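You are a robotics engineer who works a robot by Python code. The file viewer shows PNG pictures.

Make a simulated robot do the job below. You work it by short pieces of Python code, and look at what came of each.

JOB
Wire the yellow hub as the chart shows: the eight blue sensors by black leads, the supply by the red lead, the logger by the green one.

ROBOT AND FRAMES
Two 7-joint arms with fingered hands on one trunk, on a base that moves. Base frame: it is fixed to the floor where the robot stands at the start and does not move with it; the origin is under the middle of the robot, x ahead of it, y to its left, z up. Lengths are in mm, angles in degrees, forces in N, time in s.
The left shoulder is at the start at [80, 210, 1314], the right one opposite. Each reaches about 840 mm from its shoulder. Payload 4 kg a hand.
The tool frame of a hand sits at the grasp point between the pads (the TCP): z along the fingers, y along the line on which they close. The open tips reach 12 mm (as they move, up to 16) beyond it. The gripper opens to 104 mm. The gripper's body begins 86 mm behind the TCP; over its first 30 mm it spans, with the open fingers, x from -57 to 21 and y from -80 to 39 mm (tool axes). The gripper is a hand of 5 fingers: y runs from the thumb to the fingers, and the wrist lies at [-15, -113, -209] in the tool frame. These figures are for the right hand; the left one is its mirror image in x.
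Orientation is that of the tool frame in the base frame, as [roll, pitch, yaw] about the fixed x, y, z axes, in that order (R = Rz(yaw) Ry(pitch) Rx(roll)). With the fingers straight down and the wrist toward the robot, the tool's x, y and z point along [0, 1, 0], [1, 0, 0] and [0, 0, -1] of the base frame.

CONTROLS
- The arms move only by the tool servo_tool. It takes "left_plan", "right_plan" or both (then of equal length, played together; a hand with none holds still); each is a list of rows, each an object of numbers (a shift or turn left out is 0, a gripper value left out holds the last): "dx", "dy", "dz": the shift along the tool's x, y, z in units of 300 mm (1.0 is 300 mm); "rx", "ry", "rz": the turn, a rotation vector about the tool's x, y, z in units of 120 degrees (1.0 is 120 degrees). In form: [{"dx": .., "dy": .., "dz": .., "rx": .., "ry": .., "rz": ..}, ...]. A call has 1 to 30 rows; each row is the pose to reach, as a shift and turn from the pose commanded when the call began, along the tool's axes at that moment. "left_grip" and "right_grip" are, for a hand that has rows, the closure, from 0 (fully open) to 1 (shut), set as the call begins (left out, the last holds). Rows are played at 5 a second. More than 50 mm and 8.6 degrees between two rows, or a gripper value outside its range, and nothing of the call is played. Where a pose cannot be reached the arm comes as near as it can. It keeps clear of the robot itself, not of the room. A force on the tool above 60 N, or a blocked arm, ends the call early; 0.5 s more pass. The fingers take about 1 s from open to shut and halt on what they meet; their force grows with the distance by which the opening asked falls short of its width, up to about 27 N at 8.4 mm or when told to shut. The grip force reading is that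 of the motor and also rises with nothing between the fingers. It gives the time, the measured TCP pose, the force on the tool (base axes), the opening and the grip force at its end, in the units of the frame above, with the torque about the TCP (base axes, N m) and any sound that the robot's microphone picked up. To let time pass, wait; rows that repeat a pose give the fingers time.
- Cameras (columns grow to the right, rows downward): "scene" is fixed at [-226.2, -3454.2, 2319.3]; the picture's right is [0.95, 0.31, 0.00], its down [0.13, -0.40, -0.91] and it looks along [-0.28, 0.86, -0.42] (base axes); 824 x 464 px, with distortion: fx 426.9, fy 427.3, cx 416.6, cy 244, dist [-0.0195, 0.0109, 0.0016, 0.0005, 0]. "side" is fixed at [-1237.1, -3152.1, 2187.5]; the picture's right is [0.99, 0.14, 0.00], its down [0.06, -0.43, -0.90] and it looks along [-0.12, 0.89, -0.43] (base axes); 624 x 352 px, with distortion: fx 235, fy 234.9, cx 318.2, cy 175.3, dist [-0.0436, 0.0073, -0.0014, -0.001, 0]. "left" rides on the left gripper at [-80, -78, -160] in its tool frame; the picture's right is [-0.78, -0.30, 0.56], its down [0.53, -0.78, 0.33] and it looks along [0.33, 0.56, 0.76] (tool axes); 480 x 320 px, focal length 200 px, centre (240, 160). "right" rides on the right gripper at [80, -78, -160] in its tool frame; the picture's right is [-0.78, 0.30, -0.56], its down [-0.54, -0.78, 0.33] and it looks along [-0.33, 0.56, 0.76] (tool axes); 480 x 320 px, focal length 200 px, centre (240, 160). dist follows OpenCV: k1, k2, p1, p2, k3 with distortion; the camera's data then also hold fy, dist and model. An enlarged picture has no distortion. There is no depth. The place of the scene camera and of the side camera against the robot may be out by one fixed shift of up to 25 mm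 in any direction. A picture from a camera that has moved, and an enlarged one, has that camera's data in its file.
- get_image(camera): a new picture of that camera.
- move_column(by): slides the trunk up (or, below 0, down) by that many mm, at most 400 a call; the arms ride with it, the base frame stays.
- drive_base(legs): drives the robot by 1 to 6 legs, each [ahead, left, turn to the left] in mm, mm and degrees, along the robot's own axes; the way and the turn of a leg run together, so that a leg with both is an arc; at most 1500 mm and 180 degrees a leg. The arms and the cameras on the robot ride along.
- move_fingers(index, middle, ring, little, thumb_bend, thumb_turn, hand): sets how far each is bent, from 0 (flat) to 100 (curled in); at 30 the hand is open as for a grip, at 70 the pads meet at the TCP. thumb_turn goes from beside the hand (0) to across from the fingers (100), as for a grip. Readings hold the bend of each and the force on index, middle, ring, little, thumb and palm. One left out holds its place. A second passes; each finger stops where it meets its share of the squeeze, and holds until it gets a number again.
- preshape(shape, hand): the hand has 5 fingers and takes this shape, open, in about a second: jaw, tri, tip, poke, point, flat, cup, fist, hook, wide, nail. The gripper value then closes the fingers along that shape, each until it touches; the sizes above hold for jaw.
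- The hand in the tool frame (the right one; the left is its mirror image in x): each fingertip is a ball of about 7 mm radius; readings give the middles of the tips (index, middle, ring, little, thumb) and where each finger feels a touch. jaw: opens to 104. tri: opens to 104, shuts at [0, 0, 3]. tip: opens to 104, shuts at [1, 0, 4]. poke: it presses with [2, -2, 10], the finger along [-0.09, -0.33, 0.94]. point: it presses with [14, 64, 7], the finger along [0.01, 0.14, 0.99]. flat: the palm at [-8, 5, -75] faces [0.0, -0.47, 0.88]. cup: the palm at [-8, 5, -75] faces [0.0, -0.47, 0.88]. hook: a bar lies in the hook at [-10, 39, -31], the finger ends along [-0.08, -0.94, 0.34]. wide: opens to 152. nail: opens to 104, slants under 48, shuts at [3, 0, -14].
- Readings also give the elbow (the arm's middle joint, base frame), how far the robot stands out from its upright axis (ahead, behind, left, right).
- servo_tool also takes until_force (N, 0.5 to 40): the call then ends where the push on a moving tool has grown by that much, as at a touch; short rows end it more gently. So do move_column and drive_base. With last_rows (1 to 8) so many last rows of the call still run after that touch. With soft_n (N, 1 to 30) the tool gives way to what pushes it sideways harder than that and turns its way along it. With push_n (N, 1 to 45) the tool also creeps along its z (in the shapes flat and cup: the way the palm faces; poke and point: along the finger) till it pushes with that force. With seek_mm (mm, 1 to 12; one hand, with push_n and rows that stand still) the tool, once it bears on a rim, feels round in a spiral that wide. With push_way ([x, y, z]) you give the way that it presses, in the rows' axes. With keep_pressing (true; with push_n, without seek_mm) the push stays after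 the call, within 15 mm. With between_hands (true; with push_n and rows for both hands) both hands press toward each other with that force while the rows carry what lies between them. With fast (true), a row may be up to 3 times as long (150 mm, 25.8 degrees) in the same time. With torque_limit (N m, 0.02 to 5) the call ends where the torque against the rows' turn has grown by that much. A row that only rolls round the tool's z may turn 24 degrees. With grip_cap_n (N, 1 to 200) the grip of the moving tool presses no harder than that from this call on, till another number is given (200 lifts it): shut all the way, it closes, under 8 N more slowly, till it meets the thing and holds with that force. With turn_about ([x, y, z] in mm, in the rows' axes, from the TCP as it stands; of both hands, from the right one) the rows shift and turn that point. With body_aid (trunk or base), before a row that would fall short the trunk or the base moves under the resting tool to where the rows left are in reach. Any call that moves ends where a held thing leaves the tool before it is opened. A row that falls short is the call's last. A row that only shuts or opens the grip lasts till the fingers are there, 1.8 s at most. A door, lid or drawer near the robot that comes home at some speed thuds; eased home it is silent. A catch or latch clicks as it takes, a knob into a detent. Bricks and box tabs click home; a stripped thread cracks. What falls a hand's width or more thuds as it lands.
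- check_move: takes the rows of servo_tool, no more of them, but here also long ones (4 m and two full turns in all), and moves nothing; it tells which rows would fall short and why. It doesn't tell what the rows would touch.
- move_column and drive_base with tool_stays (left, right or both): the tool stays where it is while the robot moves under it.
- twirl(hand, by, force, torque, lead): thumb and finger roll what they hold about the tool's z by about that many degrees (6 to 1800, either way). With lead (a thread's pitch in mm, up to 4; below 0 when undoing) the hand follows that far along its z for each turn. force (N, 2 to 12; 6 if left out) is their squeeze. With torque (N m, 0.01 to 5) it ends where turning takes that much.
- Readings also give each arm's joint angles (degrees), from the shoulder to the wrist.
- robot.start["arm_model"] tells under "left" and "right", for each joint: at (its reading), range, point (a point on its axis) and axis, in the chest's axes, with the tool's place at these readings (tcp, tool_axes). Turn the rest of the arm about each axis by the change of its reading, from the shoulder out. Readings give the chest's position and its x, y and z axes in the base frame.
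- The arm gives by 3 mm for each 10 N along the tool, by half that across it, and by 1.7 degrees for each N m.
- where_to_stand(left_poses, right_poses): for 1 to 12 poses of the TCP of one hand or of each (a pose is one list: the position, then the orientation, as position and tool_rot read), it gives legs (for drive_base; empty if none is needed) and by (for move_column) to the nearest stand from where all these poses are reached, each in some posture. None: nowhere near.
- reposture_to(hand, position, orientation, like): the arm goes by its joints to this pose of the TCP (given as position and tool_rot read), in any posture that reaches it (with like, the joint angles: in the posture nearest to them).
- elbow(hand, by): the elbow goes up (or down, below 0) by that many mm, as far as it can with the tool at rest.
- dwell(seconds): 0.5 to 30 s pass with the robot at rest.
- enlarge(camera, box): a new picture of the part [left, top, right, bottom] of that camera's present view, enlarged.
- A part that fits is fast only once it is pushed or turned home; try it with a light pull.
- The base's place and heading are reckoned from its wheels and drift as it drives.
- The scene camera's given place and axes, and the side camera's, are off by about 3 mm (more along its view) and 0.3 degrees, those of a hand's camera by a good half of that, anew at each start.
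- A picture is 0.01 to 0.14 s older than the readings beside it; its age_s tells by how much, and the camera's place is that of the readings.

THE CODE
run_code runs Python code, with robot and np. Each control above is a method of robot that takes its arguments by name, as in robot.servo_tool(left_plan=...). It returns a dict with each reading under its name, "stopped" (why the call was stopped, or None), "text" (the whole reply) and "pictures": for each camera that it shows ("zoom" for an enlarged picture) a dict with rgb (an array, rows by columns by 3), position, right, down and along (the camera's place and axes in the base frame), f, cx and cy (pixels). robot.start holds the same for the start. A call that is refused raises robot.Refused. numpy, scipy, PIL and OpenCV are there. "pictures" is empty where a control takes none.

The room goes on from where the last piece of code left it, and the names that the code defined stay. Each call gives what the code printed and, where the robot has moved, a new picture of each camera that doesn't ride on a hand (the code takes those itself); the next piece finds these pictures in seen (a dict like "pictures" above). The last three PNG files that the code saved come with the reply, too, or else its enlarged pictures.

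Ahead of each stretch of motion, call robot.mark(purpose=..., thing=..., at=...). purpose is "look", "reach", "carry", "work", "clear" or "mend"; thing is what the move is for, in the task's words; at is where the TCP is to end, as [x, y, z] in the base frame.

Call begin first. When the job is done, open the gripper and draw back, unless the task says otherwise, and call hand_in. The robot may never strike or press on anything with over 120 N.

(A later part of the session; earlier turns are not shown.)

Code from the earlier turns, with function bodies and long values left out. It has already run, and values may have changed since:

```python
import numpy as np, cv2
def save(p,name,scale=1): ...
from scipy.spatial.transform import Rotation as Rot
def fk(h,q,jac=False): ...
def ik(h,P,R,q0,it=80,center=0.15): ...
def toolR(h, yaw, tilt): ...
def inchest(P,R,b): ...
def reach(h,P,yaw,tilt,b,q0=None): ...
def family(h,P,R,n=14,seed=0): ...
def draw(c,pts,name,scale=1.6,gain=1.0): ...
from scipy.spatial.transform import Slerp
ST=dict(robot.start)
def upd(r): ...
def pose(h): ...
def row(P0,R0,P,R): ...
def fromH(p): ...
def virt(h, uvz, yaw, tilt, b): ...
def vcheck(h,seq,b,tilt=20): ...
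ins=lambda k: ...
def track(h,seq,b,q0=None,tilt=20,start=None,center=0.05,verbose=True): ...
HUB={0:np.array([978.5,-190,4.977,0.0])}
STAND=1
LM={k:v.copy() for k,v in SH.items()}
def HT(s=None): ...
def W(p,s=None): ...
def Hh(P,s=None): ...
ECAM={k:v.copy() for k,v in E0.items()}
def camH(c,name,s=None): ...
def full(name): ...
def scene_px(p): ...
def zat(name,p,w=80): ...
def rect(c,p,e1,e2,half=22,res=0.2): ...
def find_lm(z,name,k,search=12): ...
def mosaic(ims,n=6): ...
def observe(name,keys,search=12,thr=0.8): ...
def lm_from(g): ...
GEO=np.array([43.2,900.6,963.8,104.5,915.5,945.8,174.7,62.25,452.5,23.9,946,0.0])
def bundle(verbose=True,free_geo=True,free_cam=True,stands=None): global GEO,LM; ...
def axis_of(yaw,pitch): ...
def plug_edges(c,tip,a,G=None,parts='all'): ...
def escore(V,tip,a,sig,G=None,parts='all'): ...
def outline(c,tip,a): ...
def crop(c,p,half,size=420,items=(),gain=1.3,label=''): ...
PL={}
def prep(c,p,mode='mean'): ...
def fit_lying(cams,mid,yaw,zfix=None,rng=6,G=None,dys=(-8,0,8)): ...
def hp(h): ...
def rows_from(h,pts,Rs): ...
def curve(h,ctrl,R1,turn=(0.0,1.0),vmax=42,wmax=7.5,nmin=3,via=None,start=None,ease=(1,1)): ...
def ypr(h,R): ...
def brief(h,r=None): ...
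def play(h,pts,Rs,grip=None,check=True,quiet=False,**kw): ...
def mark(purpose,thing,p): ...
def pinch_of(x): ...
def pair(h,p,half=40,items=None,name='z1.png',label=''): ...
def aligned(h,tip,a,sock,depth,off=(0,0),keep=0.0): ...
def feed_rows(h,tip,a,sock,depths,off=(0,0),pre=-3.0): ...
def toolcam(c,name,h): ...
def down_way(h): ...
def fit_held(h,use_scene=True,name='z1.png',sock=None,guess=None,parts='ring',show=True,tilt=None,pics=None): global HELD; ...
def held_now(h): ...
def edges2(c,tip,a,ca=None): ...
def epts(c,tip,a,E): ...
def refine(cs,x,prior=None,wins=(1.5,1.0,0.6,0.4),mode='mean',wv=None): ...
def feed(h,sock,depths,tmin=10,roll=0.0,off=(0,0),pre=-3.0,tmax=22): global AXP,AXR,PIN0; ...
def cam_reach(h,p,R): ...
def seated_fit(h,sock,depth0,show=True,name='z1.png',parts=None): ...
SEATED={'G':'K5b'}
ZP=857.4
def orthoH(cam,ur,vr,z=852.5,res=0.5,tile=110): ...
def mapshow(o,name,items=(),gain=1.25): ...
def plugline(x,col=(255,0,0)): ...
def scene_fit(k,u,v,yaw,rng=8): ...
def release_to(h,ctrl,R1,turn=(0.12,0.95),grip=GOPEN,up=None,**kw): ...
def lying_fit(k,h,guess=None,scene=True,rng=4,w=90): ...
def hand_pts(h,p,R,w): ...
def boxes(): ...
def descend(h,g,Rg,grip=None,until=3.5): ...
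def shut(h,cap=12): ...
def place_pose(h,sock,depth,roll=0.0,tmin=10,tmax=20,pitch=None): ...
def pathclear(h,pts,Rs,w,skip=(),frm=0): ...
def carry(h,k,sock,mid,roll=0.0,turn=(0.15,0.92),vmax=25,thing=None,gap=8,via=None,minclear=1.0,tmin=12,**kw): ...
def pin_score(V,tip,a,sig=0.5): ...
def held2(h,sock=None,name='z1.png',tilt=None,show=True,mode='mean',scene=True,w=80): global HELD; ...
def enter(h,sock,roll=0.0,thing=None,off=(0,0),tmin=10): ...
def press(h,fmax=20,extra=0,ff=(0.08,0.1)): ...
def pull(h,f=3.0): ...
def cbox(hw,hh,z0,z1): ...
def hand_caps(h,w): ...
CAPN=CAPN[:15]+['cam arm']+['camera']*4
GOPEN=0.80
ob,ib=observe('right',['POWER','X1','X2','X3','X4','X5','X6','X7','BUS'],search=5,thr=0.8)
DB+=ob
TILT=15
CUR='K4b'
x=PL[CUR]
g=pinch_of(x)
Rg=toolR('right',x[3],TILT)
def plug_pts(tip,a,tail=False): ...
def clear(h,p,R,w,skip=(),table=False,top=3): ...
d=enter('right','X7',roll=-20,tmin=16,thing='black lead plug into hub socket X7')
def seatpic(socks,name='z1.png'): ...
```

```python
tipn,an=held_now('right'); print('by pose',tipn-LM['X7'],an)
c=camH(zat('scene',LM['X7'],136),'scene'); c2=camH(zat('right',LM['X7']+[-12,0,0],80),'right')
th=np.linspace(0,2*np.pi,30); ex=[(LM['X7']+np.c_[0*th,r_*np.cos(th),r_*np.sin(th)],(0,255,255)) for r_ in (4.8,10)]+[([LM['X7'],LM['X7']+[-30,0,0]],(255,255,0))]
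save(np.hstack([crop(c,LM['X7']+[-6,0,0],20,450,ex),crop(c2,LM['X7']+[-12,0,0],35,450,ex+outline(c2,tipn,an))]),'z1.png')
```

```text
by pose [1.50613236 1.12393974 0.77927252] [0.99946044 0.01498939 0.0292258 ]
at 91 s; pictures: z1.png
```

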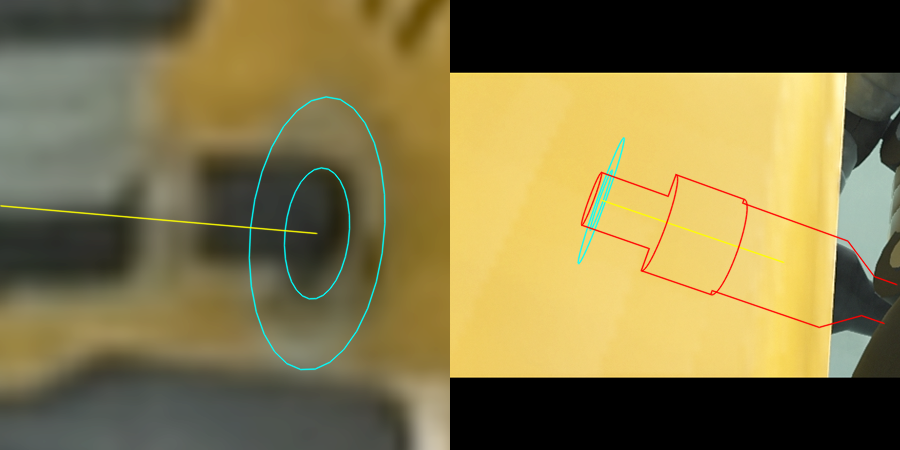

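```python
def reenter(h,dv,dz):
    p0,R0=hp(h); d0=(p0-AXP)[0]; O,Rh=HT(); F=np.array(ST[h+'_ft_force'])@Rh; b=-(1.2+0.45*max(0,-F[0]))
    pts=[p0+[b,dv*0.6,dz*0.6]]+[p0+[b+s,dv,dz] for s in (0,1.3,2.6,3.9,5.2,6.4)]
    r=play(h,pts,[R0]*len(pts),until_force=4.5); d=hp(h)[0]-AXP; print('depth %.1f'%d[0],'off axis',d[1:].round(1)); return d[0]
d=reenter('right',-1.1,-1.0)
if d>2.8:
    ok=press('right',fmax=19)
    if ok: pull('right')
seatpic(['X7'])
```

```text
right t=92.4 pinch [-29.8 -31.9 903.9] yaw/tilt/roll [ 0.5 16.9 20.1] F [-0.5  0.4 -0.6] T [-0.01  0.01  0.  ] w 9.3 gf 10.0
   tips [2.6, 10.9, -13.6] [2.6, -12.7, -15.2] ff [8.7, 0.1, 0.1, 0.0, 8.8, 0.1] q [   4   52  -72   52   -4 -106  133] elbow [-319.  -44. 1075.]
   >> right_touch: [[3.1, 5.8, -12.3], -, -, -, [2.4, -7.6, -14.9]] | right joints allow a turn about the tool's z of: [60.0, -140.0] | stopped in row 7 (right hand): the force on the tool changed by as much as was asked; the commanded pose now lies on the row's line, as far along as the tool got
depth 2.1 off axis [-0.2 -1.8]
at 92 s; pictures: scene, side, z1.png
```

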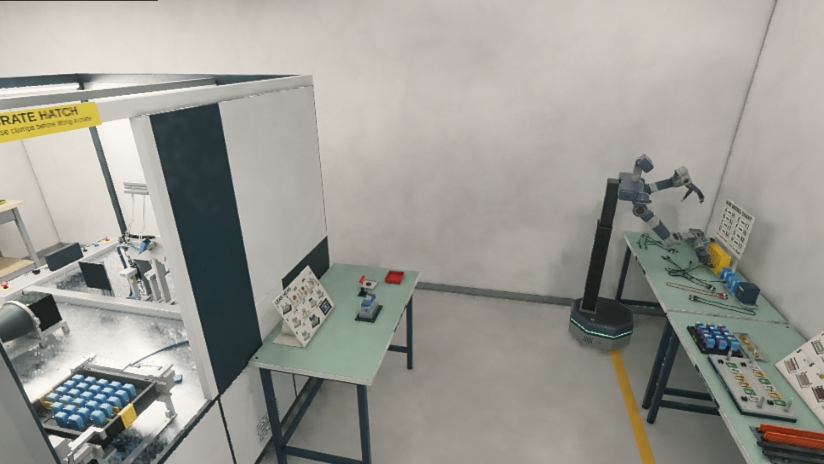

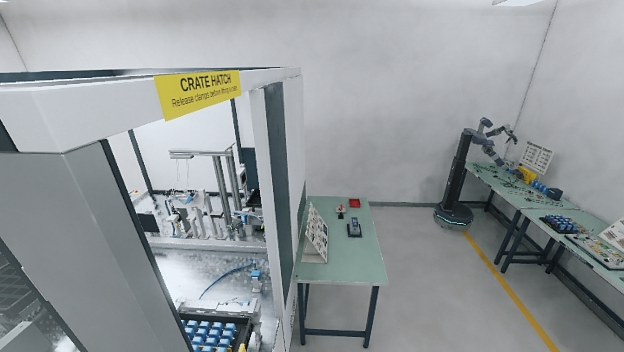

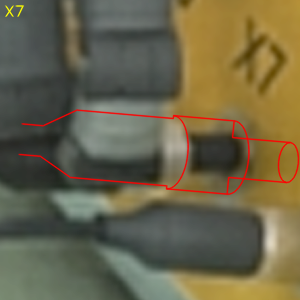

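```python
p0,R0=hp('right')
pts=[p0+[s,0.05*s,0.5+0.08*s] for s in (0,0,1.5,3,4.5,6,7.5,9)]
r=play('right',pts,[R0]*len(pts),grip=1.0,grip_cap_n=200,until_force=10); d=hp('right')[0]-AXP; print(d)
c=camH(zat('scene',LM['X7'],136),'scene')
save(crop(c,LM['X7']+[-6,0,0],20,400,ex),'z1.png')
```

```text
right t=94.3 pinch [-22.2 -31.8 905.5] yaw/tilt/roll [ 0.3 16.9 20.1] F [-8.3  0.1 -1.2] T [-0.02 -0.07  0.06] w 8.3 gf 27.1
   tips [3.8, 11.4, -14.1] [1.3, -12.2, -16.1] ff [24.4, 0.1, 0.1, 0.1, 23.0, 0.0] q [   2   53  -71   50   -4 -105  132] elbow [-314.  -42. 1083.]
   >> right_touch: [[1.4, 7.4, -11.8], -, -, -, [2.8, -8.4, -13.1]] | right joints allow a turn about the tool's z of: [60.0, -140.0]
[ 9.72891991 -0.03028215 -0.16813421]
at 94 s; pictures: scene, side, z1.png
```

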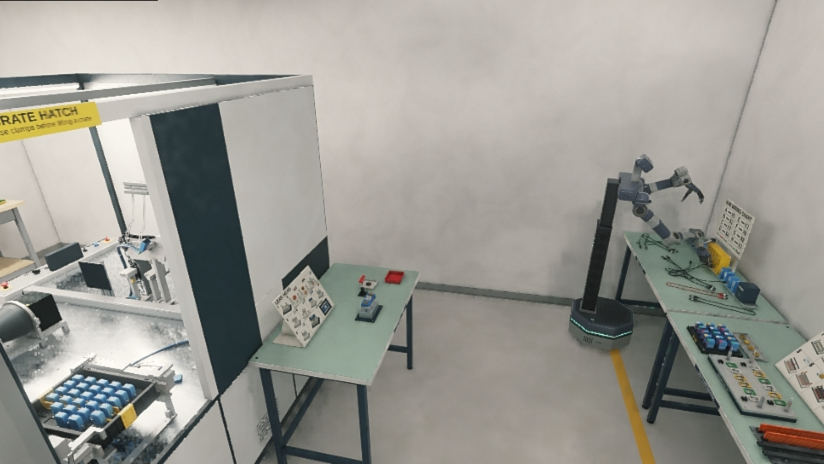

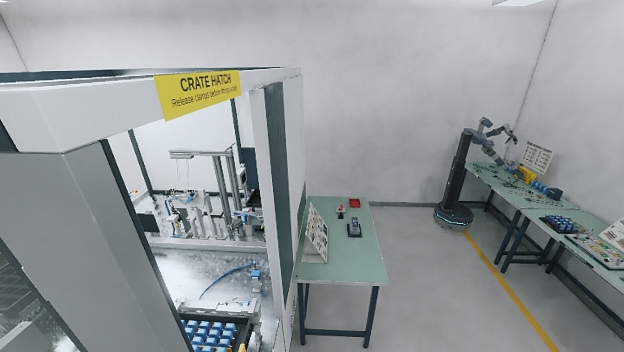

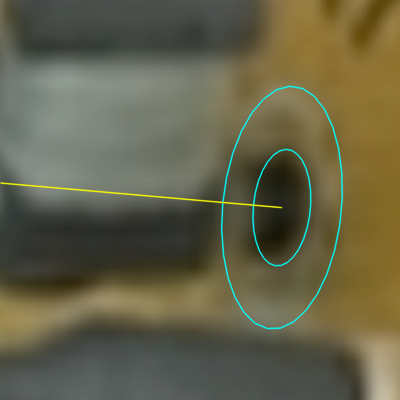

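```python
def press(h,fmax=19,extra=0,ff=(0.08,0.1),wait=2):
    p0,R0=hp(h); d=p0-AXP; O,Rh=HT(); F=np.array(ST[h+'_ft_force'])@Rh; f0=max(0,-F[0])
    tot=max(0,12.5-d[0])+0.5*(fmax-f0)+1.5+extra; ss=[0]*wait+list(np.arange(1.8,tot+1.7,1.8)); sg=1 if h=='right' else -1
    lat=np.clip(-0.5*d[1:]+0.3*np.clip(F[1:],-3,3),-1.5,1.5)
    pts=[p0+np.r_[s,lat*min(1,(i+1)/3)+np.array([ff[0]*sg,ff[1]])*(fmax-f0)*min(1,s/tot)] for i,s in enumerate(ss)]
    r=play(h,pts,[R0]*len(pts),grip=1.0,grip_cap_n=200,until_force=fmax-f0)
    d=hp(h)[0]-AXP; print('depth %.1f'%d[0],'off axis',d[1:].round(1)); return 'snap' in r['text'] or 'click' in r['text']
ok=press('right',wait=0)
if ok: pull('right')
seatpic(['X7'])
```

```text
right t=95.8 pinch [-16.6 -31.3 906. ] yaw/tilt/roll [ 0.  16.6 19.9] F [-16.6  -0.4   1.3] T [ 0.   -0.17  0.05] w 8.0 gf 26.5
   tips [3.8, 11.4, -14.1] [1.3, -12.2, -16.1] ff [24.9, 0.0, 0.0, 0.1, 23.4, 0.1] q [   0   54  -70   46   -3 -104  132] elbow [-310.  -39. 1085.]
   >> right_touch: [[2.9, 7.1, -13.0], -, -, -, [2.3, -7.5, -13.3]] | right joints allow a turn about the tool's z of: [50.0, -140.0] | heard: snap
depth 15.3 off axis [0.4 0.4]
pull: mean force [-2.4 -1.2 -0.6] moved [-1.4  1.3  0.4] depth 13.9 []
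at 97 s; pictures: scene, side, z1.png
```

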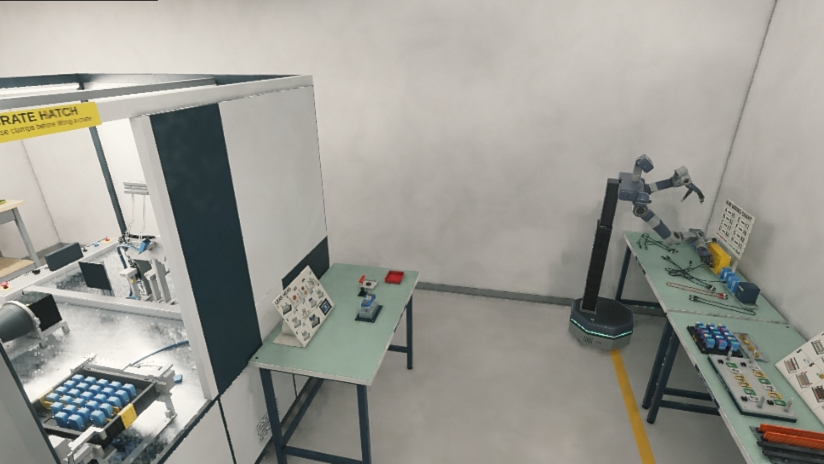

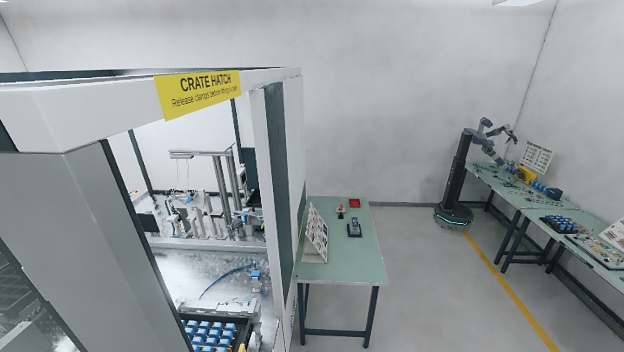

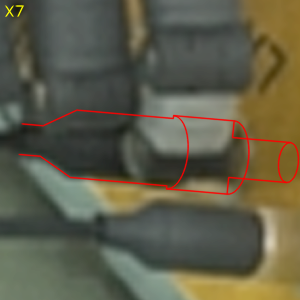

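```python
def pull(h,f=3.5,c=0.56):
    p0,R0=hp(h); O,Rh=HT(); F=np.array(ST[h+'_ft_force'])@Rh; s=c*(f-F[0]); sg=1 if h=='right' else -1
    lat=0.3*np.clip(F[1:],-4,4)-np.array([0.08*sg,0.08])*(f-F[0])
    pts=[p0+np.r_[-s*a,lat*a] for a in (0.55,1,1,1)]
    r=play(h,pts,[R0]*4,quiet=True); Fm=np.array(r[h+'_mean force'])@Rh; d=hp(h)[0]-AXP
    print('pull: mean force',Fm.round(1),'moved',(hp(h)[0]-p0).round(1),'depth %.1f'%d[0],[l for l in r['text'].split('\n') if 'heard' in l or 'stopped' in l]); return Fm[0]
pull('right'); SEATED['X7']='K4b'
def loose(): return [plugline(PL[k]) for k in PL if k not in SEATED.values()]
o=orthoH('scene',(-420,20),(-480,330),z=856,res=0.75); a1=mapshow(o,None,loose())
o=orthoH('left',(-330,20),(-480,330),z=854,res=0.75); a2=mapshow(o,None,loose()); save(np.vstack([a1,a2]),'z1.png')
```

```text
pull: mean force [ 3.4  0.6 -1.3] moved [-0.6  0.9 -1. ] depth 13.3 []
at 98 s; pictures: scene, side, z1.png
```

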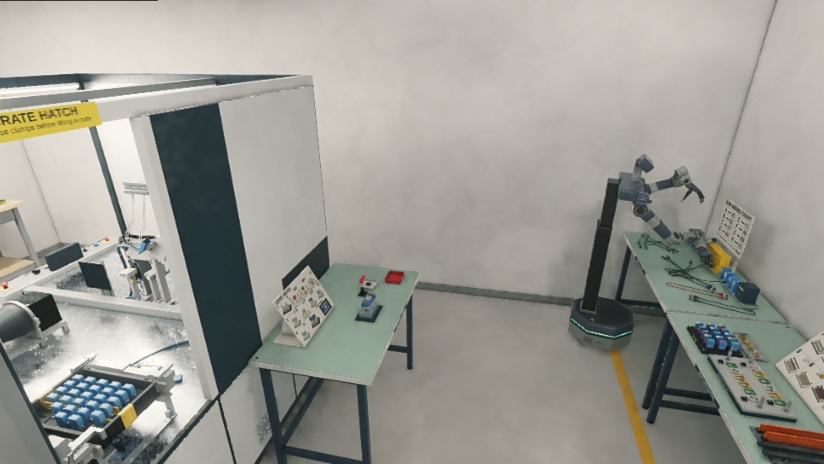

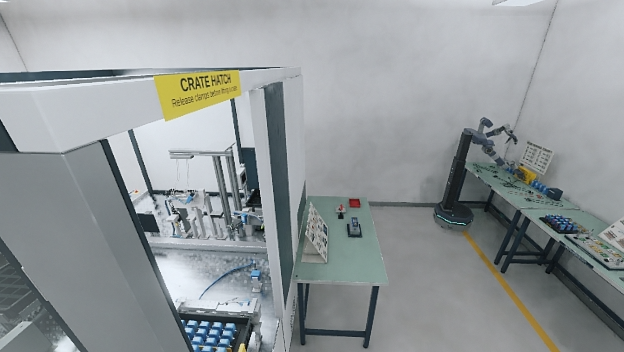

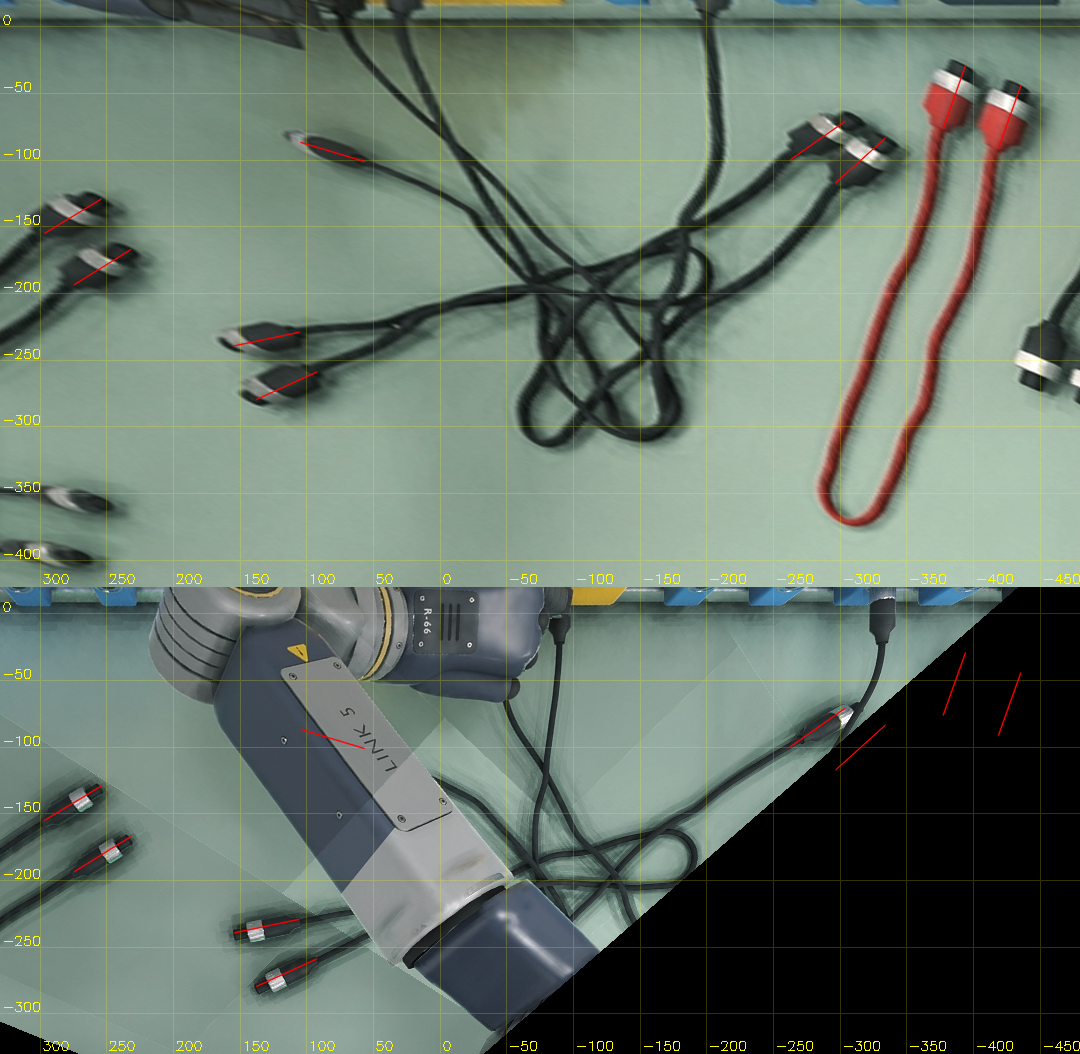

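```python
def reachok(h,poses):
    return robot.check_move(**{h+'_plan':rows_from(h,[p for p,R in poses],[R for p,R in poses])})['text'].split('\n')[0]
CUR='K4a'; x=PL[CUR]; g=pinch_of(x); Rg=toolR('right',x[3],TILT); p0,R0=hp('right')
res_=reachok('right',[(g+[0,0,30],Rg),(g,Rg),(LM['C']+[-40,0,0],toolR('right',2,14)),(LM['C']+[-3,0,0],toolR('right',2,14))]); print(res_)
def leave(h,g,Rg,mid=None,up=45,hover=28,turn=(0.2,0.95),vmax=30,skip=(),minclear=0.5,via=None,grip=None,go=True):
    p0,R0=hp(h); ctrl=[p0-R0[:,2]*up]+(mid if mid is not None else [g+[0,0,hover+50]])+[g+[0,0,hover]]
    pts,Rs=curve(h,ctrl,Rg,turn=turn,vmax=vmax,via=via); pc=pathclear(h,pts,Rs,21,skip=skip,frm=1); print('rows',len(pts),'path clearance',pc)
    if not go: return pts,Rs
    if pc[0][0]<minclear: raise RuntimeError('too near')
    pts=[p0,p0]+pts; Rs=[R0,R0]+Rs
    return play(h,pts,Rs,grip=GOPEN if grip is None else grip)
def prepick(h,k,prev=None,guess=None,rng=4,dys=(0,)):
    im=lying_fit(k,h,guess,rng=rng); ims=[cv2.resize(full(h)['rgb'],(495,330)),im]
    if prev: c=camH(zat('scene',LM[prev],136),'scene'); ims.append(crop(c,LM[prev]+[-15,0,0],38,330,outline(c,LM[prev]+[10.8,0,0],np.array([1.,0,0])),label=prev))
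    save(np.hstack(ims),'z1.png'); x=PL[k]
    for dy in dys: print('footprint',dy,clear(h,pinch_of(x),toolR(h,x[3]+dy,TILT),21,skip=(k,)))
if res_.startswith('every'):
    mark('reach','second black lead, other plug (for sensor C)',g)
    leave('right',g,Rg,skip=('in X7',),vmax=25); prepick('right',CUR,'X7')
```

```text
every row is in reach
rows 15 path clearance [(17.8, 'K4a', 'thumb tip', 14), (18.1, 'hub', 'thumb tip', 1), (25.4, 'in X8', 'index mid', 1)]
right t=102.0 pinch [-97.5  74.2 885.7] yaw/tilt/roll [73.1 15.4 -0.1] F [0.8 0.  0. ] T [0.01 0.03 0.01] w 21.5 gf 0.1
   tips [2.0, 17.6, -14.4] [2.8, -19.6, -15.8] ff [0.0, 0.1, 0.1, 0.1, 0.1, 0.0] q [  47   50 -100   96   19  -59   76] elbow [-434. -177. 1073.]
   >> right joints allow a turn about the tool's z of: [140.0, -360.0]
K4a two views [-93.5  79.6 857.4  72.9   2.4] 0.28 | hand camera [-94.6  80.  860.   72.6   2. ] good 0.90
footprint 0 [(28.7, 'in X7', 'knuckles'), (38.9, 'hub', 'index base'), (39.2, 'rail', 'index base')]
at 102 s; pictures: scene, side, z1.png
```

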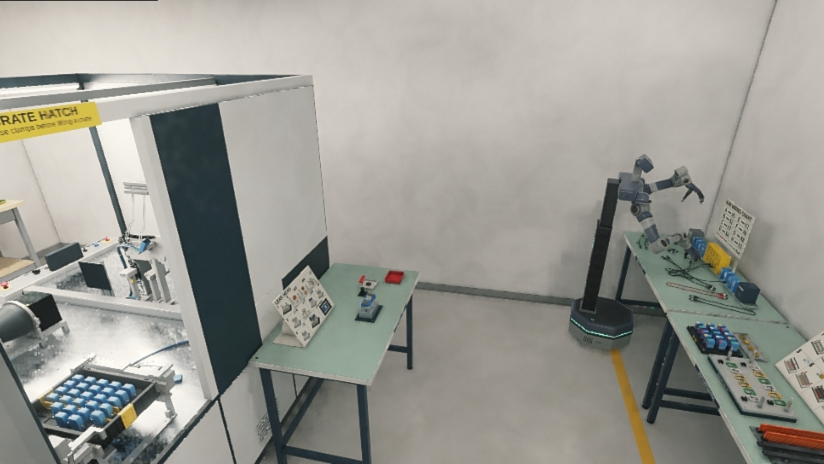

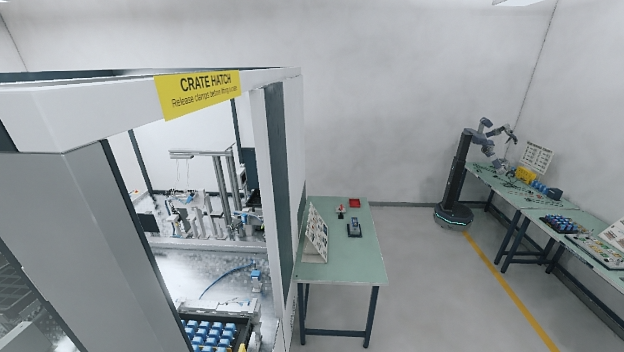

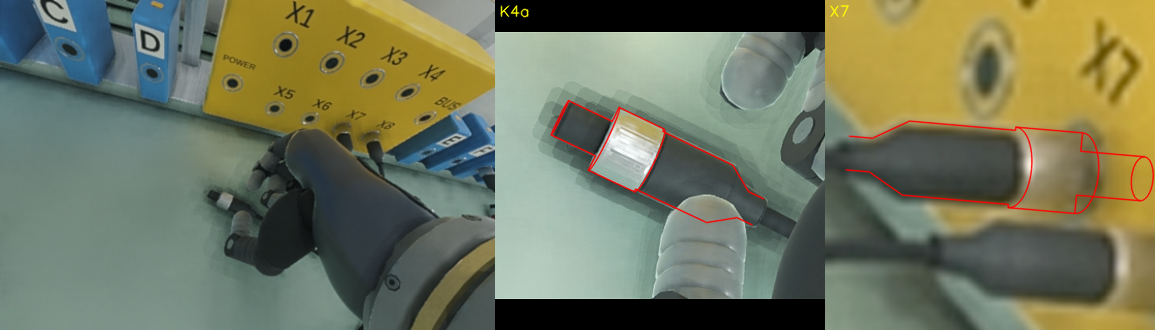

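```python
ob,ib=observe('right',['POWER','X1','X2','X3','X5','X6','C','D'],search=5,thr=0.8); DB+=ob; bundle(verbose=False); print(HUB[STAND],ECAM['right'].round(2),GEO[1])
def pick(h,k,dy=0,lat=0,grip=None,tilt=None,ds=0):
    x=PL[k]; a=axis_of(x[3],0); g=pinch_of(x)+lat*np.array([-a[1],a[0],0])-ds*a; Rg=toolR(h,x[3]+dy,TILT if tilt is None else tilt)
    r=descend(h,g,Rg,grip=grip)
    if hp(h)[0][2]>860: print('TOO HIGH'); pair(h,g); return False
    shut(h); held2(h,scene=False,show=True); return HELD['good']>0.4
def unload(h):
    O,Rh=HT(); return 0.45*np.clip(np.array(ST[h+'_ft_force'])@Rh,-6,6)
def carry(h,k,sock,mid,roll=0.0,turn=(0.15,0.92),vmax=25,thing=None,gap=7,via=None,minclear=1.0,tmin=13,go=True,**kw):
    p0,_=hp(h); e,Re=place_pose(h,sock,-gap,roll,tmin=tmin)
    pts,Rs=curve(h,list(mid(p0,e))+[e],Re,turn=turn,vmax=vmax,via=via)
    pc=pathclear(h,pts,Rs,12,skip=(k,),frm=2); print('rows',len(pts),'path clearance',pc)
    if not go: return pts,Rs
    if pc[0][0]<minclear: raise RuntimeError('too near')
    mark('carry',thing or 'plug to socket '+sock,e+[18,0,0]); ul=np.r_[0,0,unload(h)[2]+0.5]
    r=play(h,[p+ul for p in pts],Rs,**kw); return held2(h,sock)
PL['K4a'][:2]=[-93.8,79.7]
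if pick('right','K4a'):
    tip,a=carry('right','K4a','C',lambda p,e:[p+[0,5,50],e+[-45,-10,10]],vmax=22,thing='black lead plug to sensor C')
```

```text
right POWER 0.91 [ 1.2 -0.2] | right X1 0.87 [ 1.4 -0.6] | right X2 0.9 [ 1.8 -0.6] | right X3 0.91 [ 2.2 -0.8] | right X5 0.91 [ 1.6 -0.2] | right X6 0.91 [ 1.8 -0.4] | right C 0.93 [ 0.6 -0. ] | right D 0.94 [ 0.8 -0. ] | 
[ 982.16827544 -190.01660227    5.09989532    0.        ] [ 0.15  0.11 -0.08  0.89 -0.7   1.01] 904.5489961543142
right t=104.7 pinch [-96.7  73.8 858.9] yaw/tilt/roll [72.7 14.9  0.1] F [-0.4 -0.6  0.6] T [-0.01  0.01  0.01] w 21.5 gf 0.0
   tips [2.0, 17.6, -14.4] [2.2, -18.7, -15.3] ff [0.0, 0.0, 0.0, 0.0, 0.7, 0.0] q [  46   48 -101   92   16  -56   77] elbow [-437. -169. 1067.]
   >> right_touch: [-, -, -, -, [-2.4, -21.0, -6.4]] | right joints allow a turn about the tool's z of: [150.0, -360.0] | stopped in row 9 (right hand): the force on the tool changed by as much as was asked; the commanded pose now lies on the row's line, as far along as the tool got
right t=106.4 pinch [-95.6  73.9 857.3] yaw/tilt/roll [72.6 15.   0.2] F [-0.5 -0.7  6. ] T [-0.03 -0.01 -0.06] w 10.7 gf 12.3
   tips [3.3, 10.3, -13.5] [2.9, -13.4, -16.1] ff [12.3, 0.1, 0.1, 0.0, 10.5, 0.0] q [  46   47 -101   92   15  -55   77] elbow [-443. -171. 1065.]
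   >> right_touch: [[2.6, 8.6, -13.4], -, -, -, [1.5, -8.7, -14.3]] | right joints allow a turn about the tool's z of: [150.0, -360.0]
held: tip [-86.6 106.5 858.1] yaw,pitch [73.9  2. ] good 0.85 grip pt [-0.3  0.4] s 33.7 in-hand yaw,pitch [-1.4 13. ]  
rows 15 path clearance [(31.5, 'C', 'thumb tip', 14), (35.1, 'B', 'thumb base', 14), (36.7, 'D', 'index base', 14)]
right t=110.5 pinch [-40.9 234.8 904.2] yaw/tilt/roll [-1.1 13.   0.4] F [ 0.5 -1.1  0. ] T [0.   0.   0.04] w 10.5 gf 5.3
   tips [3.6, 12.2, -14.1] [2.6, -14.6, -16.0] ff [5.2, 0.0, 0.0, 0.0, 5.0, 0.0] q [ -35   64  -54   27   14 -102  141] elbow [-297.  124. 1120.]
   >> right_touch: [[3.1, 7.2, -14.1], -, -, -, [3.0, -8.0, -15.2]] | right joints allow a turn about the tool's z of: [10.0, -140.0]
held: tip [ -7.  236.4 903.4] yaw,pitch [ 4.  -0.9] good 0.54 grip pt [0.8 0.3] s 34.0 in-hand yaw,pitch [-5.2 13.8] scene: +3.5 along the ray (score 0.57) tip-socket [-7.   0.8 -1.1]
at 111 s; pictures: scene, side, z1.png
```

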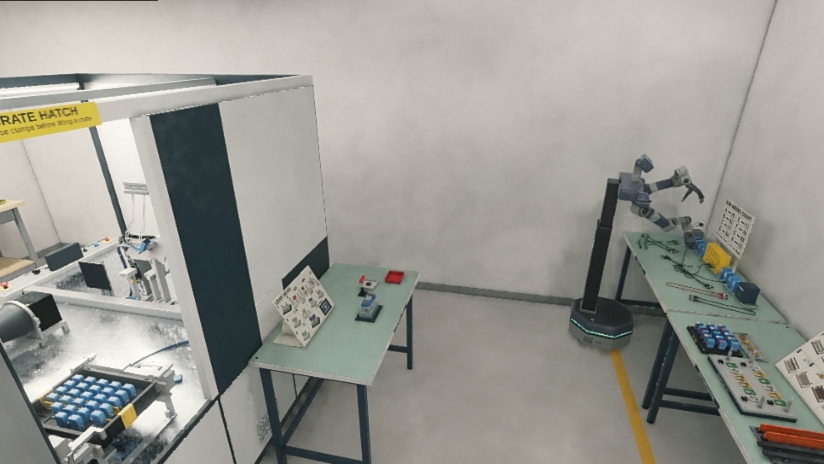

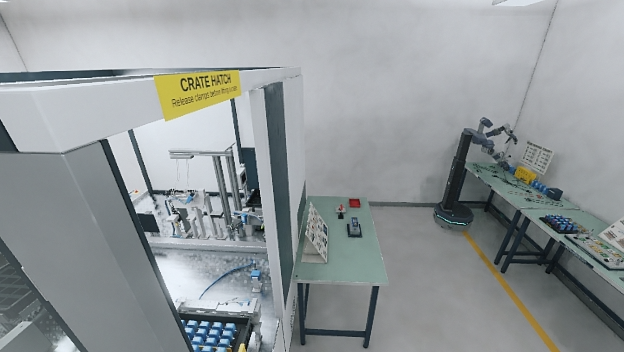

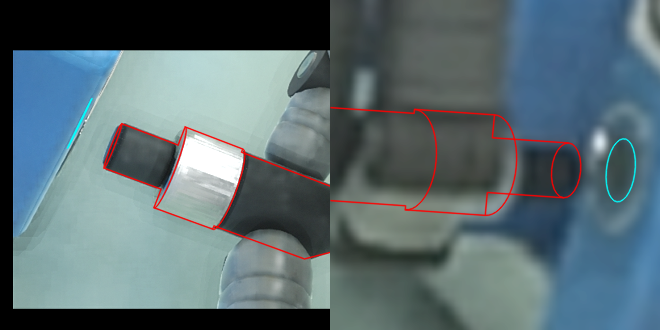

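```python
def probe(h,f=10):
    p0,R0=hp(h); sg=1 if h=='right' else -1
    pts=[p0+[s,0.05*s*sg,0.08*s] for s in (0,0,1.5,3,4.5,6,7.5,9)]
    r=play(h,pts,[R0]*len(pts),grip=1.0,grip_cap_n=200,until_force=f); d=hp(h)[0]-AXP; print('probe depth %.1f'%d[0],d[1:].round(1)); return d[0],('snap' in r['text'])
def seat(h,sock,k,roll=0.0,tmin=12,off=(0,0),thing=None,entered=None):
    d=enter(h,sock,roll=roll,tmin=tmin,off=off,thing=thing) if entered is None else entered; ok=False
    if d>2.6: ok=press(h)
    elif d>1.0:
        d,ok=probe(h)
        if d>5.5 and not ok: ok=press(h,wait=0)
    if ok:
        f=pull(h)
        if f>1.0 and (hp(h)[0]-AXP)[0]>9.5: SEATED[sock]=k; print('SEATED',sock)
    return ok
ok=seat('right','C','K4a',off=(0.2,0.4),thing='black lead plug into sensor C')
if ok:
    o=orthoH('scene',(-420,20),(-480,400),z=856,res=0.8); mapshow(o,'z1.png',loose())
else: pair('right',LM['C']+[-10,0,0],half=25)
```

```text
clearance at home [(10.9, 'C', 'thumb tip'), (13.4, 'B', 'thumb base'), (20.6, 'D', 'index base')]
right t=113.2 pinch [-29.6 235.6 907.7] yaw/tilt/roll [-5.6 14.  -0.2] F [-0.9 -1.9 -0.9] T [ 0.02 -0.07  0.02] w 8.9 gf 12.2
   tips [5.2, 9.6, -13.6] [2.9, -12.9, -14.7] ff [10.2, 0.1, 0.0, 0.0, 8.9, 0.1] q [-39  68 -52  16  15 -98 143] elbow [-300.  146. 1141.]
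   >> right_touch: [[3.7, 6.3, -14.4], -, -, -, [4.6, -8.3, -15.0]] | right joints allow a turn about the tool's z of: [0.0, -150.0] | stopped in row 8 (right hand): the force on the tool changed by as much as was asked; the commanded pose now lies on the row's line, as far along as the tool got
depth 4.4 off axis [-1.   2.5]
Traceback (most recent call last):
  File "code73", line 16, in <module>
    ok=seat('right','C','K4a',off=(0.2,0.4),thing='black lead plug into sensor C')
  File "code73", line 8, in seat
    if d>2.6: ok=press(h)
                 ~~~~~^^^
  File "code69", line 7, in press
    r=play(h,pts,[R0]*len(pts),grip=1.0,grip_cap_n=200,until_force=fmax-f0)
  File "code26", line 42, in play
    if not c.startswith('every row'): raise RuntimeError(c.split('\n')[0])
                                      ^^^^^^^^^^^^^^^^^^^^^^^^^^^^^^^^^^^^
RuntimeError: right hand would fall short: row 11, 12, 13 (row 11: joint 4 at its end (1 is at the shoulder); short by 4.0 mm and 0.0 degrees; the last pose is in reach with the trunk moved by -50.0 mm; with body_aid the robot looks for a place from which the rows are in reach)
at 113 s; pictures: scene, side
```

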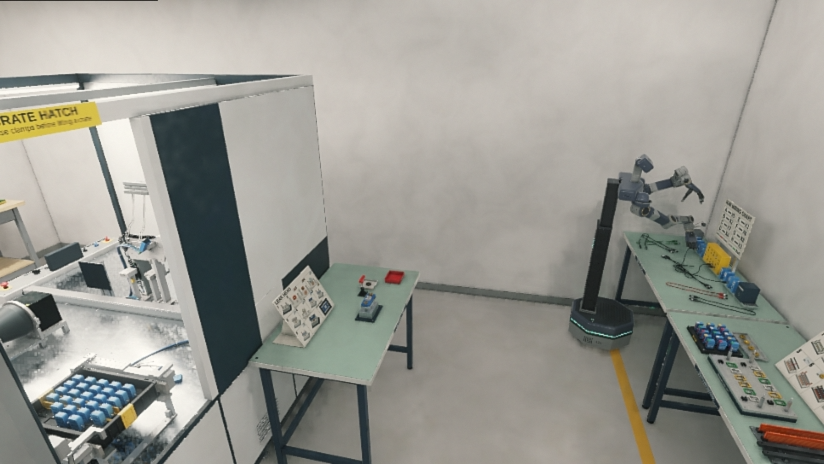

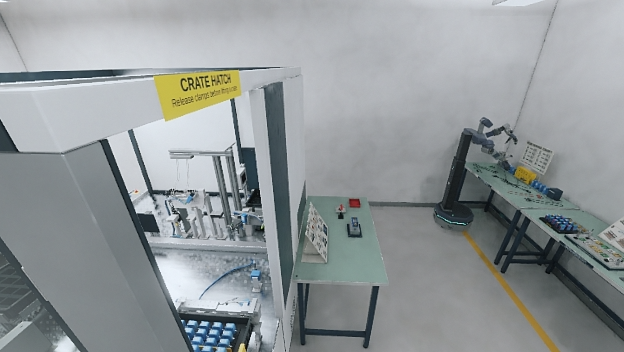

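```python
_=seated_fit('right','C',4,show=False)
def press(h,fmax=19,extra=0,ff=(0.08,0.1),wait=2,R1=None):
    p0,R0=hp(h); d=p0-AXP; O,Rh=HT(); F=np.array(ST[h+'_ft_force'])@Rh; f0=max(0,-F[0])
    tot=max(0,12.5-d[0])+0.5*(fmax-f0)+1.5+extra; ss=[0]*wait+list(np.arange(1.8,tot+1.7,1.8)); sg=1 if h=='right' else -1
    lat=np.clip(-0.6*d[1:]+0.3*np.clip(F[1:],-3,3),-2,2); sl=Slerp([0,1],Rot.from_matrix([R0,R0 if R1 is None else R1]))
    pts=[p0+np.r_[s,lat*min(1,(i+1)/3)+np.array([ff[0]*sg,ff[1]])*(fmax-f0)*min(1,s/tot)] for i,s in enumerate(ss)]
    r=play(h,pts,[sl(min(1,(i+1)/4)).as_matrix() for i in range(len(pts))],grip=1.0,grip_cap_n=200,until_force=fmax-f0)
    d=hp(h)[0]-AXP; print('depth %.1f'%d[0],'off axis',d[1:].round(1)); return 'snap' in r['text'] or 'click' in r['text']
ok=press('right',R1=toolR('right',0,16.5))
if ok:
    f=pull('right')
_=seated_fit('right','C',11)
```

```text
C seat: tip-socket [5.1 3.2 4.4] yaw,pitch [ 2.7 -1.6] good 0.44 sd [0.3 0.6 1.4 0.4 0.8]
right t=117.3 pinch [-19.6 238.1 905.4] yaw/tilt/roll [ 0.  16.2  0.3] F [-5.9 -1.9 -0.3] T [-0.02 -0.07 -0.08] w 7.5 gf 26.9
   tips [4.4, 10.3, -14.0] [0.1, -10.7, -17.5] ff [26.6, 0.1, 0.0, 0.0, 25.3, 0.0] q [-37  66 -54  21  12 -96 141] elbow [-297.  134. 1128.]
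   >> right_touch: [[4.2, 7.4, -14.7], -, -, -, [1.4, -7.4, -16.0]] | right joints allow a turn about the tool's z of: [10.0, -140.0] | heard: snap | stopped in row 13 (right hand): the force on the tool changed by as much as was asked; the commanded pose now lies on the row's line, as far along as the tool got
depth 14.4 off axis [1.5 0.3]
pull: mean force [ 2.5  0.6 -0.2] moved [-0.8 -0.8 -0.2] depth 13.6 []
C seat: tip-socket [10.6  2.2  0.1] yaw,pitch [ 2.9 -0.2] good 0.34 sd [0.1 0.4 0.7 0.4 0.7]
at 119 s; pictures: scene, side, z1.png
```

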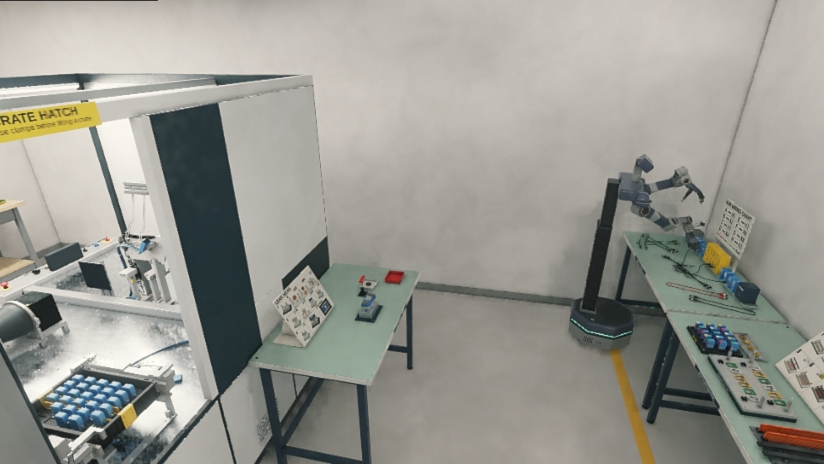

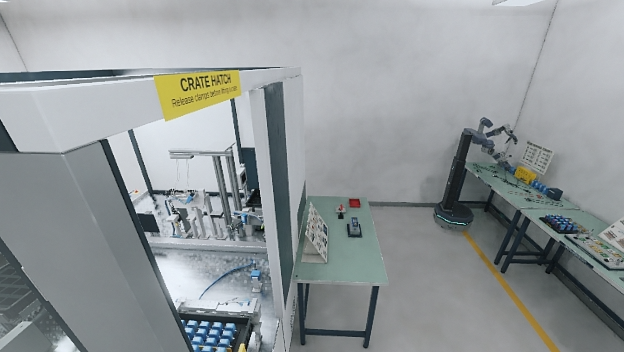

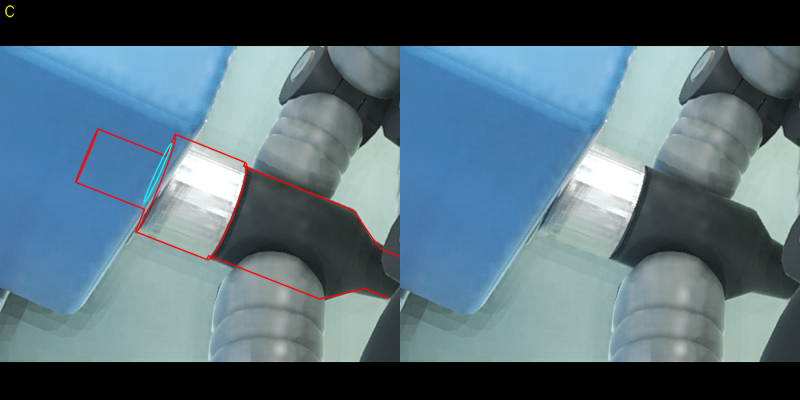

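```python
SEATED['C']='K4a'
o=orthoH('scene',(-420,20),(-480,400),z=856,res=0.8); a1=mapshow(o,None,loose())
o=orthoH('left',(-330,20),(-480,400),z=854,res=0.8); a2=mapshow(o,None,loose()); save(np.vstack([a1,a2]),'z1.png')
```

```text
at 119 s; pictures: z1.png
```

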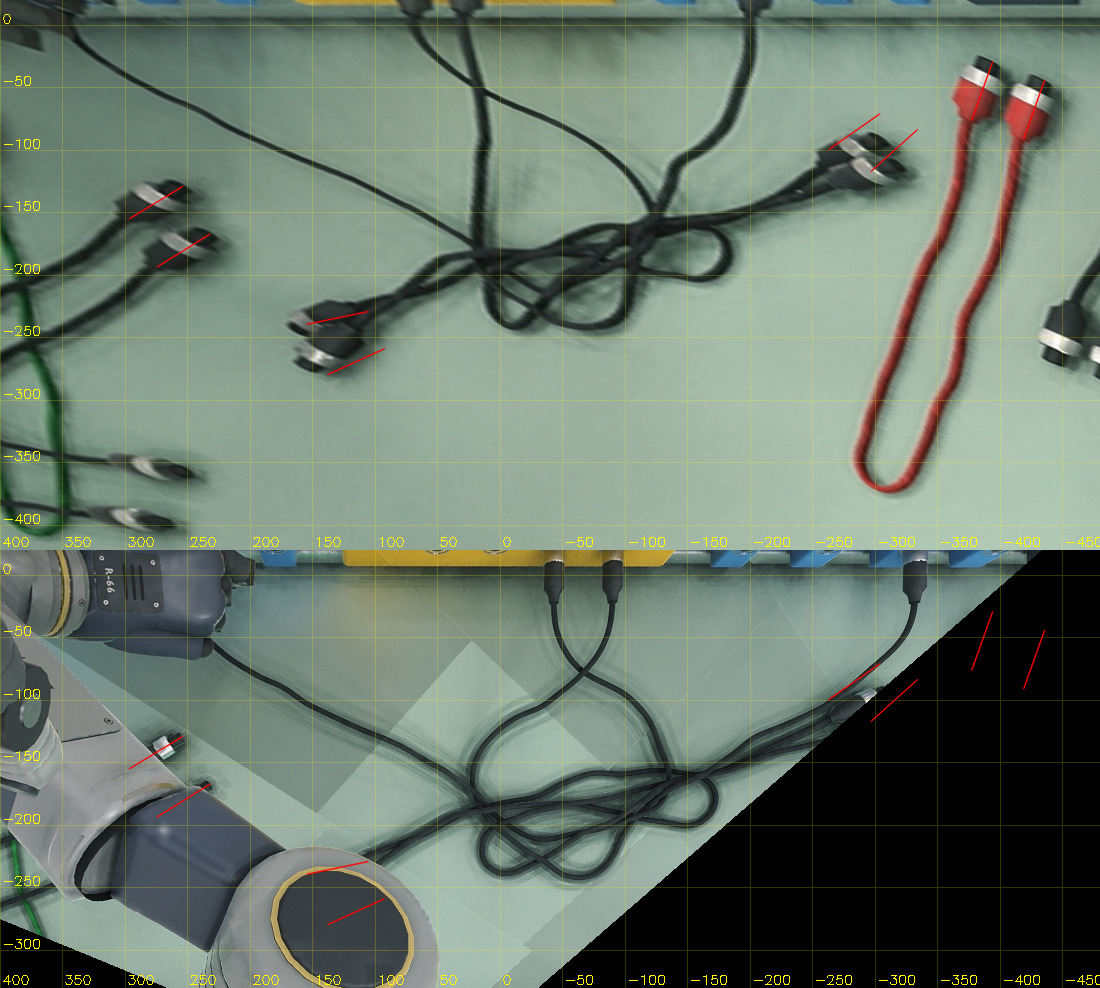

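```python
scene_fit('K3a',-233,140,100,rng=8); scene_fit('K3b',-258,133,125,rng=8)
PL['K6a']=np.array([-101,-281,ZP,-68,0.]); PL['K6b']=np.array([-114,-291,ZP,-75,0.])
x=PL['K3b']; g=pinch_of(x); Rg=toolR('right',112,TILT); p0,R0=hp('right')
print(reachok('right',[(g+[0,0,30],Rg),(g,Rg),(LM['D']+[-40,0,0],toolR('right',2,14)),(LM['D']+[-3,0,0],toolR('right',0,14)),(g,Rg),(LM['X4']+[-3,0,0],toolR('right',0,14))]))
mark('reach','third black lead, first plug (for sensor D)',g)
leave('right',g,Rg,skip=('in C',),hover=40,mid=[p0+[-80,0,70],g+[0,0,90]])
z=camH(zat('right',[-245,137,ZP],150),'right')
im=rect(z,[-245,120,ZP],[0,-1,0],[-1,0,0],half=75,res=0.25)[0]
save(np.hstack([cv2.resize(full('right')['rgb'],(901,601)),np.clip(im*1.4,0,255).astype(np.uint8)]),'z1.png')
```

```text
K3a [-235.8  135.   857.4  113.2    1.2] 0.34
K3b [-259.2  132.9  857.4  131.4    0.9] 0.43
every row is in reach
rows 20 path clearance [(24.7, 'K3a', 'index tip', 19), (27.4, 'K3b', 'thumb tip', 19), (27.5, 'C', 'thumb tip', 1)]
right t=124.8 pinch [-259.   128.3  896.3] yaw/tilt/roll [112.2  15.3   0.5] F [ 0.3  0.7 -0.5] T [ 0.    0.   -0.03] w 21.5 gf 0.1
   tips [2.4, 17.7, -13.0] [2.4, -19.5, -15.2] ff [0.0, 0.0, 0.0, 0.0, 0.0, 0.1] q [  55   73 -130  118   22  -34   72] elbow [-436. -240. 1184.]
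   >> right joints allow a turn about the tool's z of: [130.0, -330.0]
at 125 s; pictures: scene, side, z1.png
```

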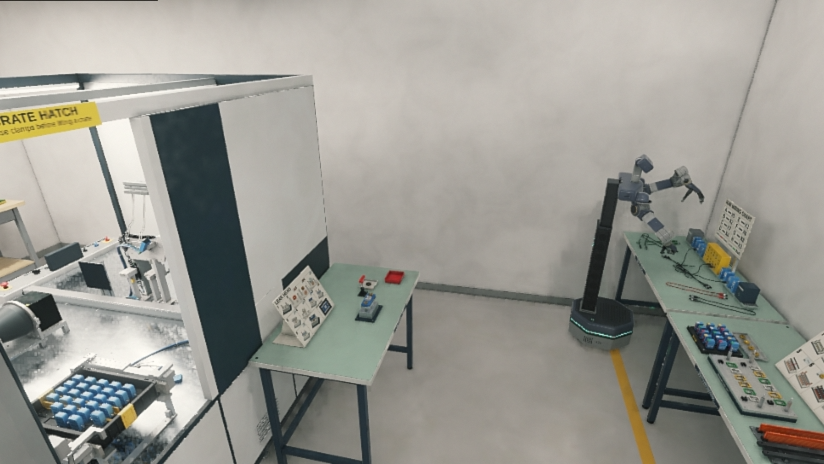

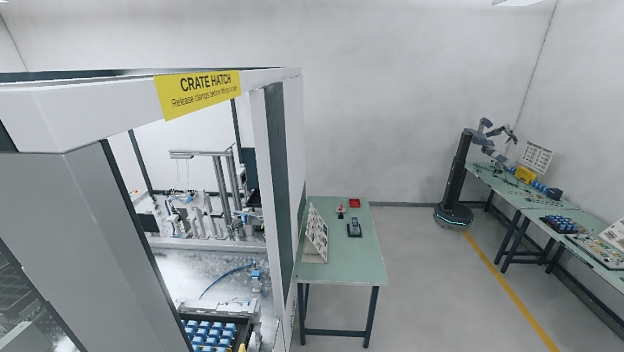

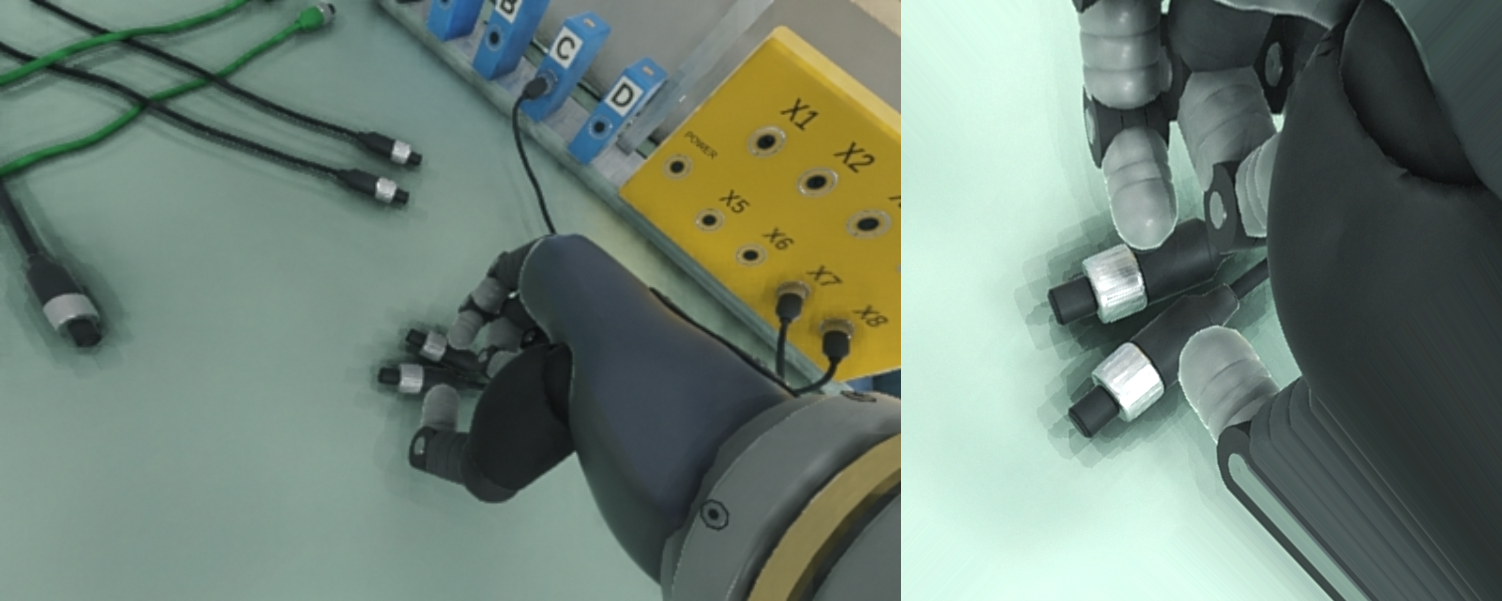

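```python
for k in ('K3a','K3b'): lying_fit(k,'right',rng=2)
def clr1(h,p,R,w,x):
    P,Rr,I=hand_pts(h,p,R,w); a=axis_of(x[3],0); Q,r=plug_pts(np.r_[x[:2],ZP]+25*a,a); D=np.linalg.norm(P[:,None]-Q[None],axis=2)-Rr[:,None]-r[None]; i=np.unravel_index(D.argmin(),D.shape)[0]; return round(float(D.min()),1),CAPN[I[i]]
def search_start(h,k,other,w,dys):
    x=PL[k]; a=axis_of(x[3],0); n=np.array([-a[1],a[0],0]); out=[]
    for dy in dys:
        for s in np.arange(-4,16,2.):
            for lat in np.arange(-8,8.1,1.):
                p=np.r_[x[:2],858]+(25-s)*a+lat*n; R=toolR(h,x[3]+dy,TILT); c=min(clr1(h,p,R,w,x)[0],clr1(h,p,R,w,PL[other])[0]); out.append((c,dy,s,lat))
    return out
o_=search_start('right','K3a','K3b',26,(-20,-30,-40,-50))
for dy in (-20,-30,-40,-50):
    for s in (0,4,8): print(max([q for q in o_ if q[1]==dy and q[2]==s]),end=' ')
    print()
```

```text
K3a two views [-237.5  133.9  857.5  112.5   -0.2] 0.3 | hand camera [-236.6  133.9  855.2  113.     2. ] good 0.84
K3b two views [-257.9  134.7  857.4  140.6    2.1] 0.3 | hand camera [-257.9  134.2  857.6  139.9    0.3] good 0.42
(-4.9, -20, np.float64(0.0), np.float64(-8.0)) (-7.5, -20, np.float64(4.0), np.float64(-8.0)) (-8.8, -20, np.float64(8.0), np.float64(-8.0)) 
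(-1.1, -30, np.float64(0.0), np.float64(-8.0)) (-2.9, -30, np.float64(4.0), np.float64(-7.0)) (-6.1, -30, np.float64(8.0), np.float64(-7.0)) 
(-1.6, -40, np.float64(0.0), np.float64(2.0)) (-1.4, -40, np.float64(4.0), np.float64(1.0)) (-1.9, -40, np.float64(8.0), np.float64(-4.0)) 
(-1.6, -50, np.float64(0.0), np.float64(-1.0)) (-1.3, -50, np.float64(4.0), np.float64(-1.0)) (-1.0, -50, np.float64(8.0), np.float64(-1.0))
at 125 s; pictures: 611_zoom.png, 612_zoom.png, 613_zoom.png
```

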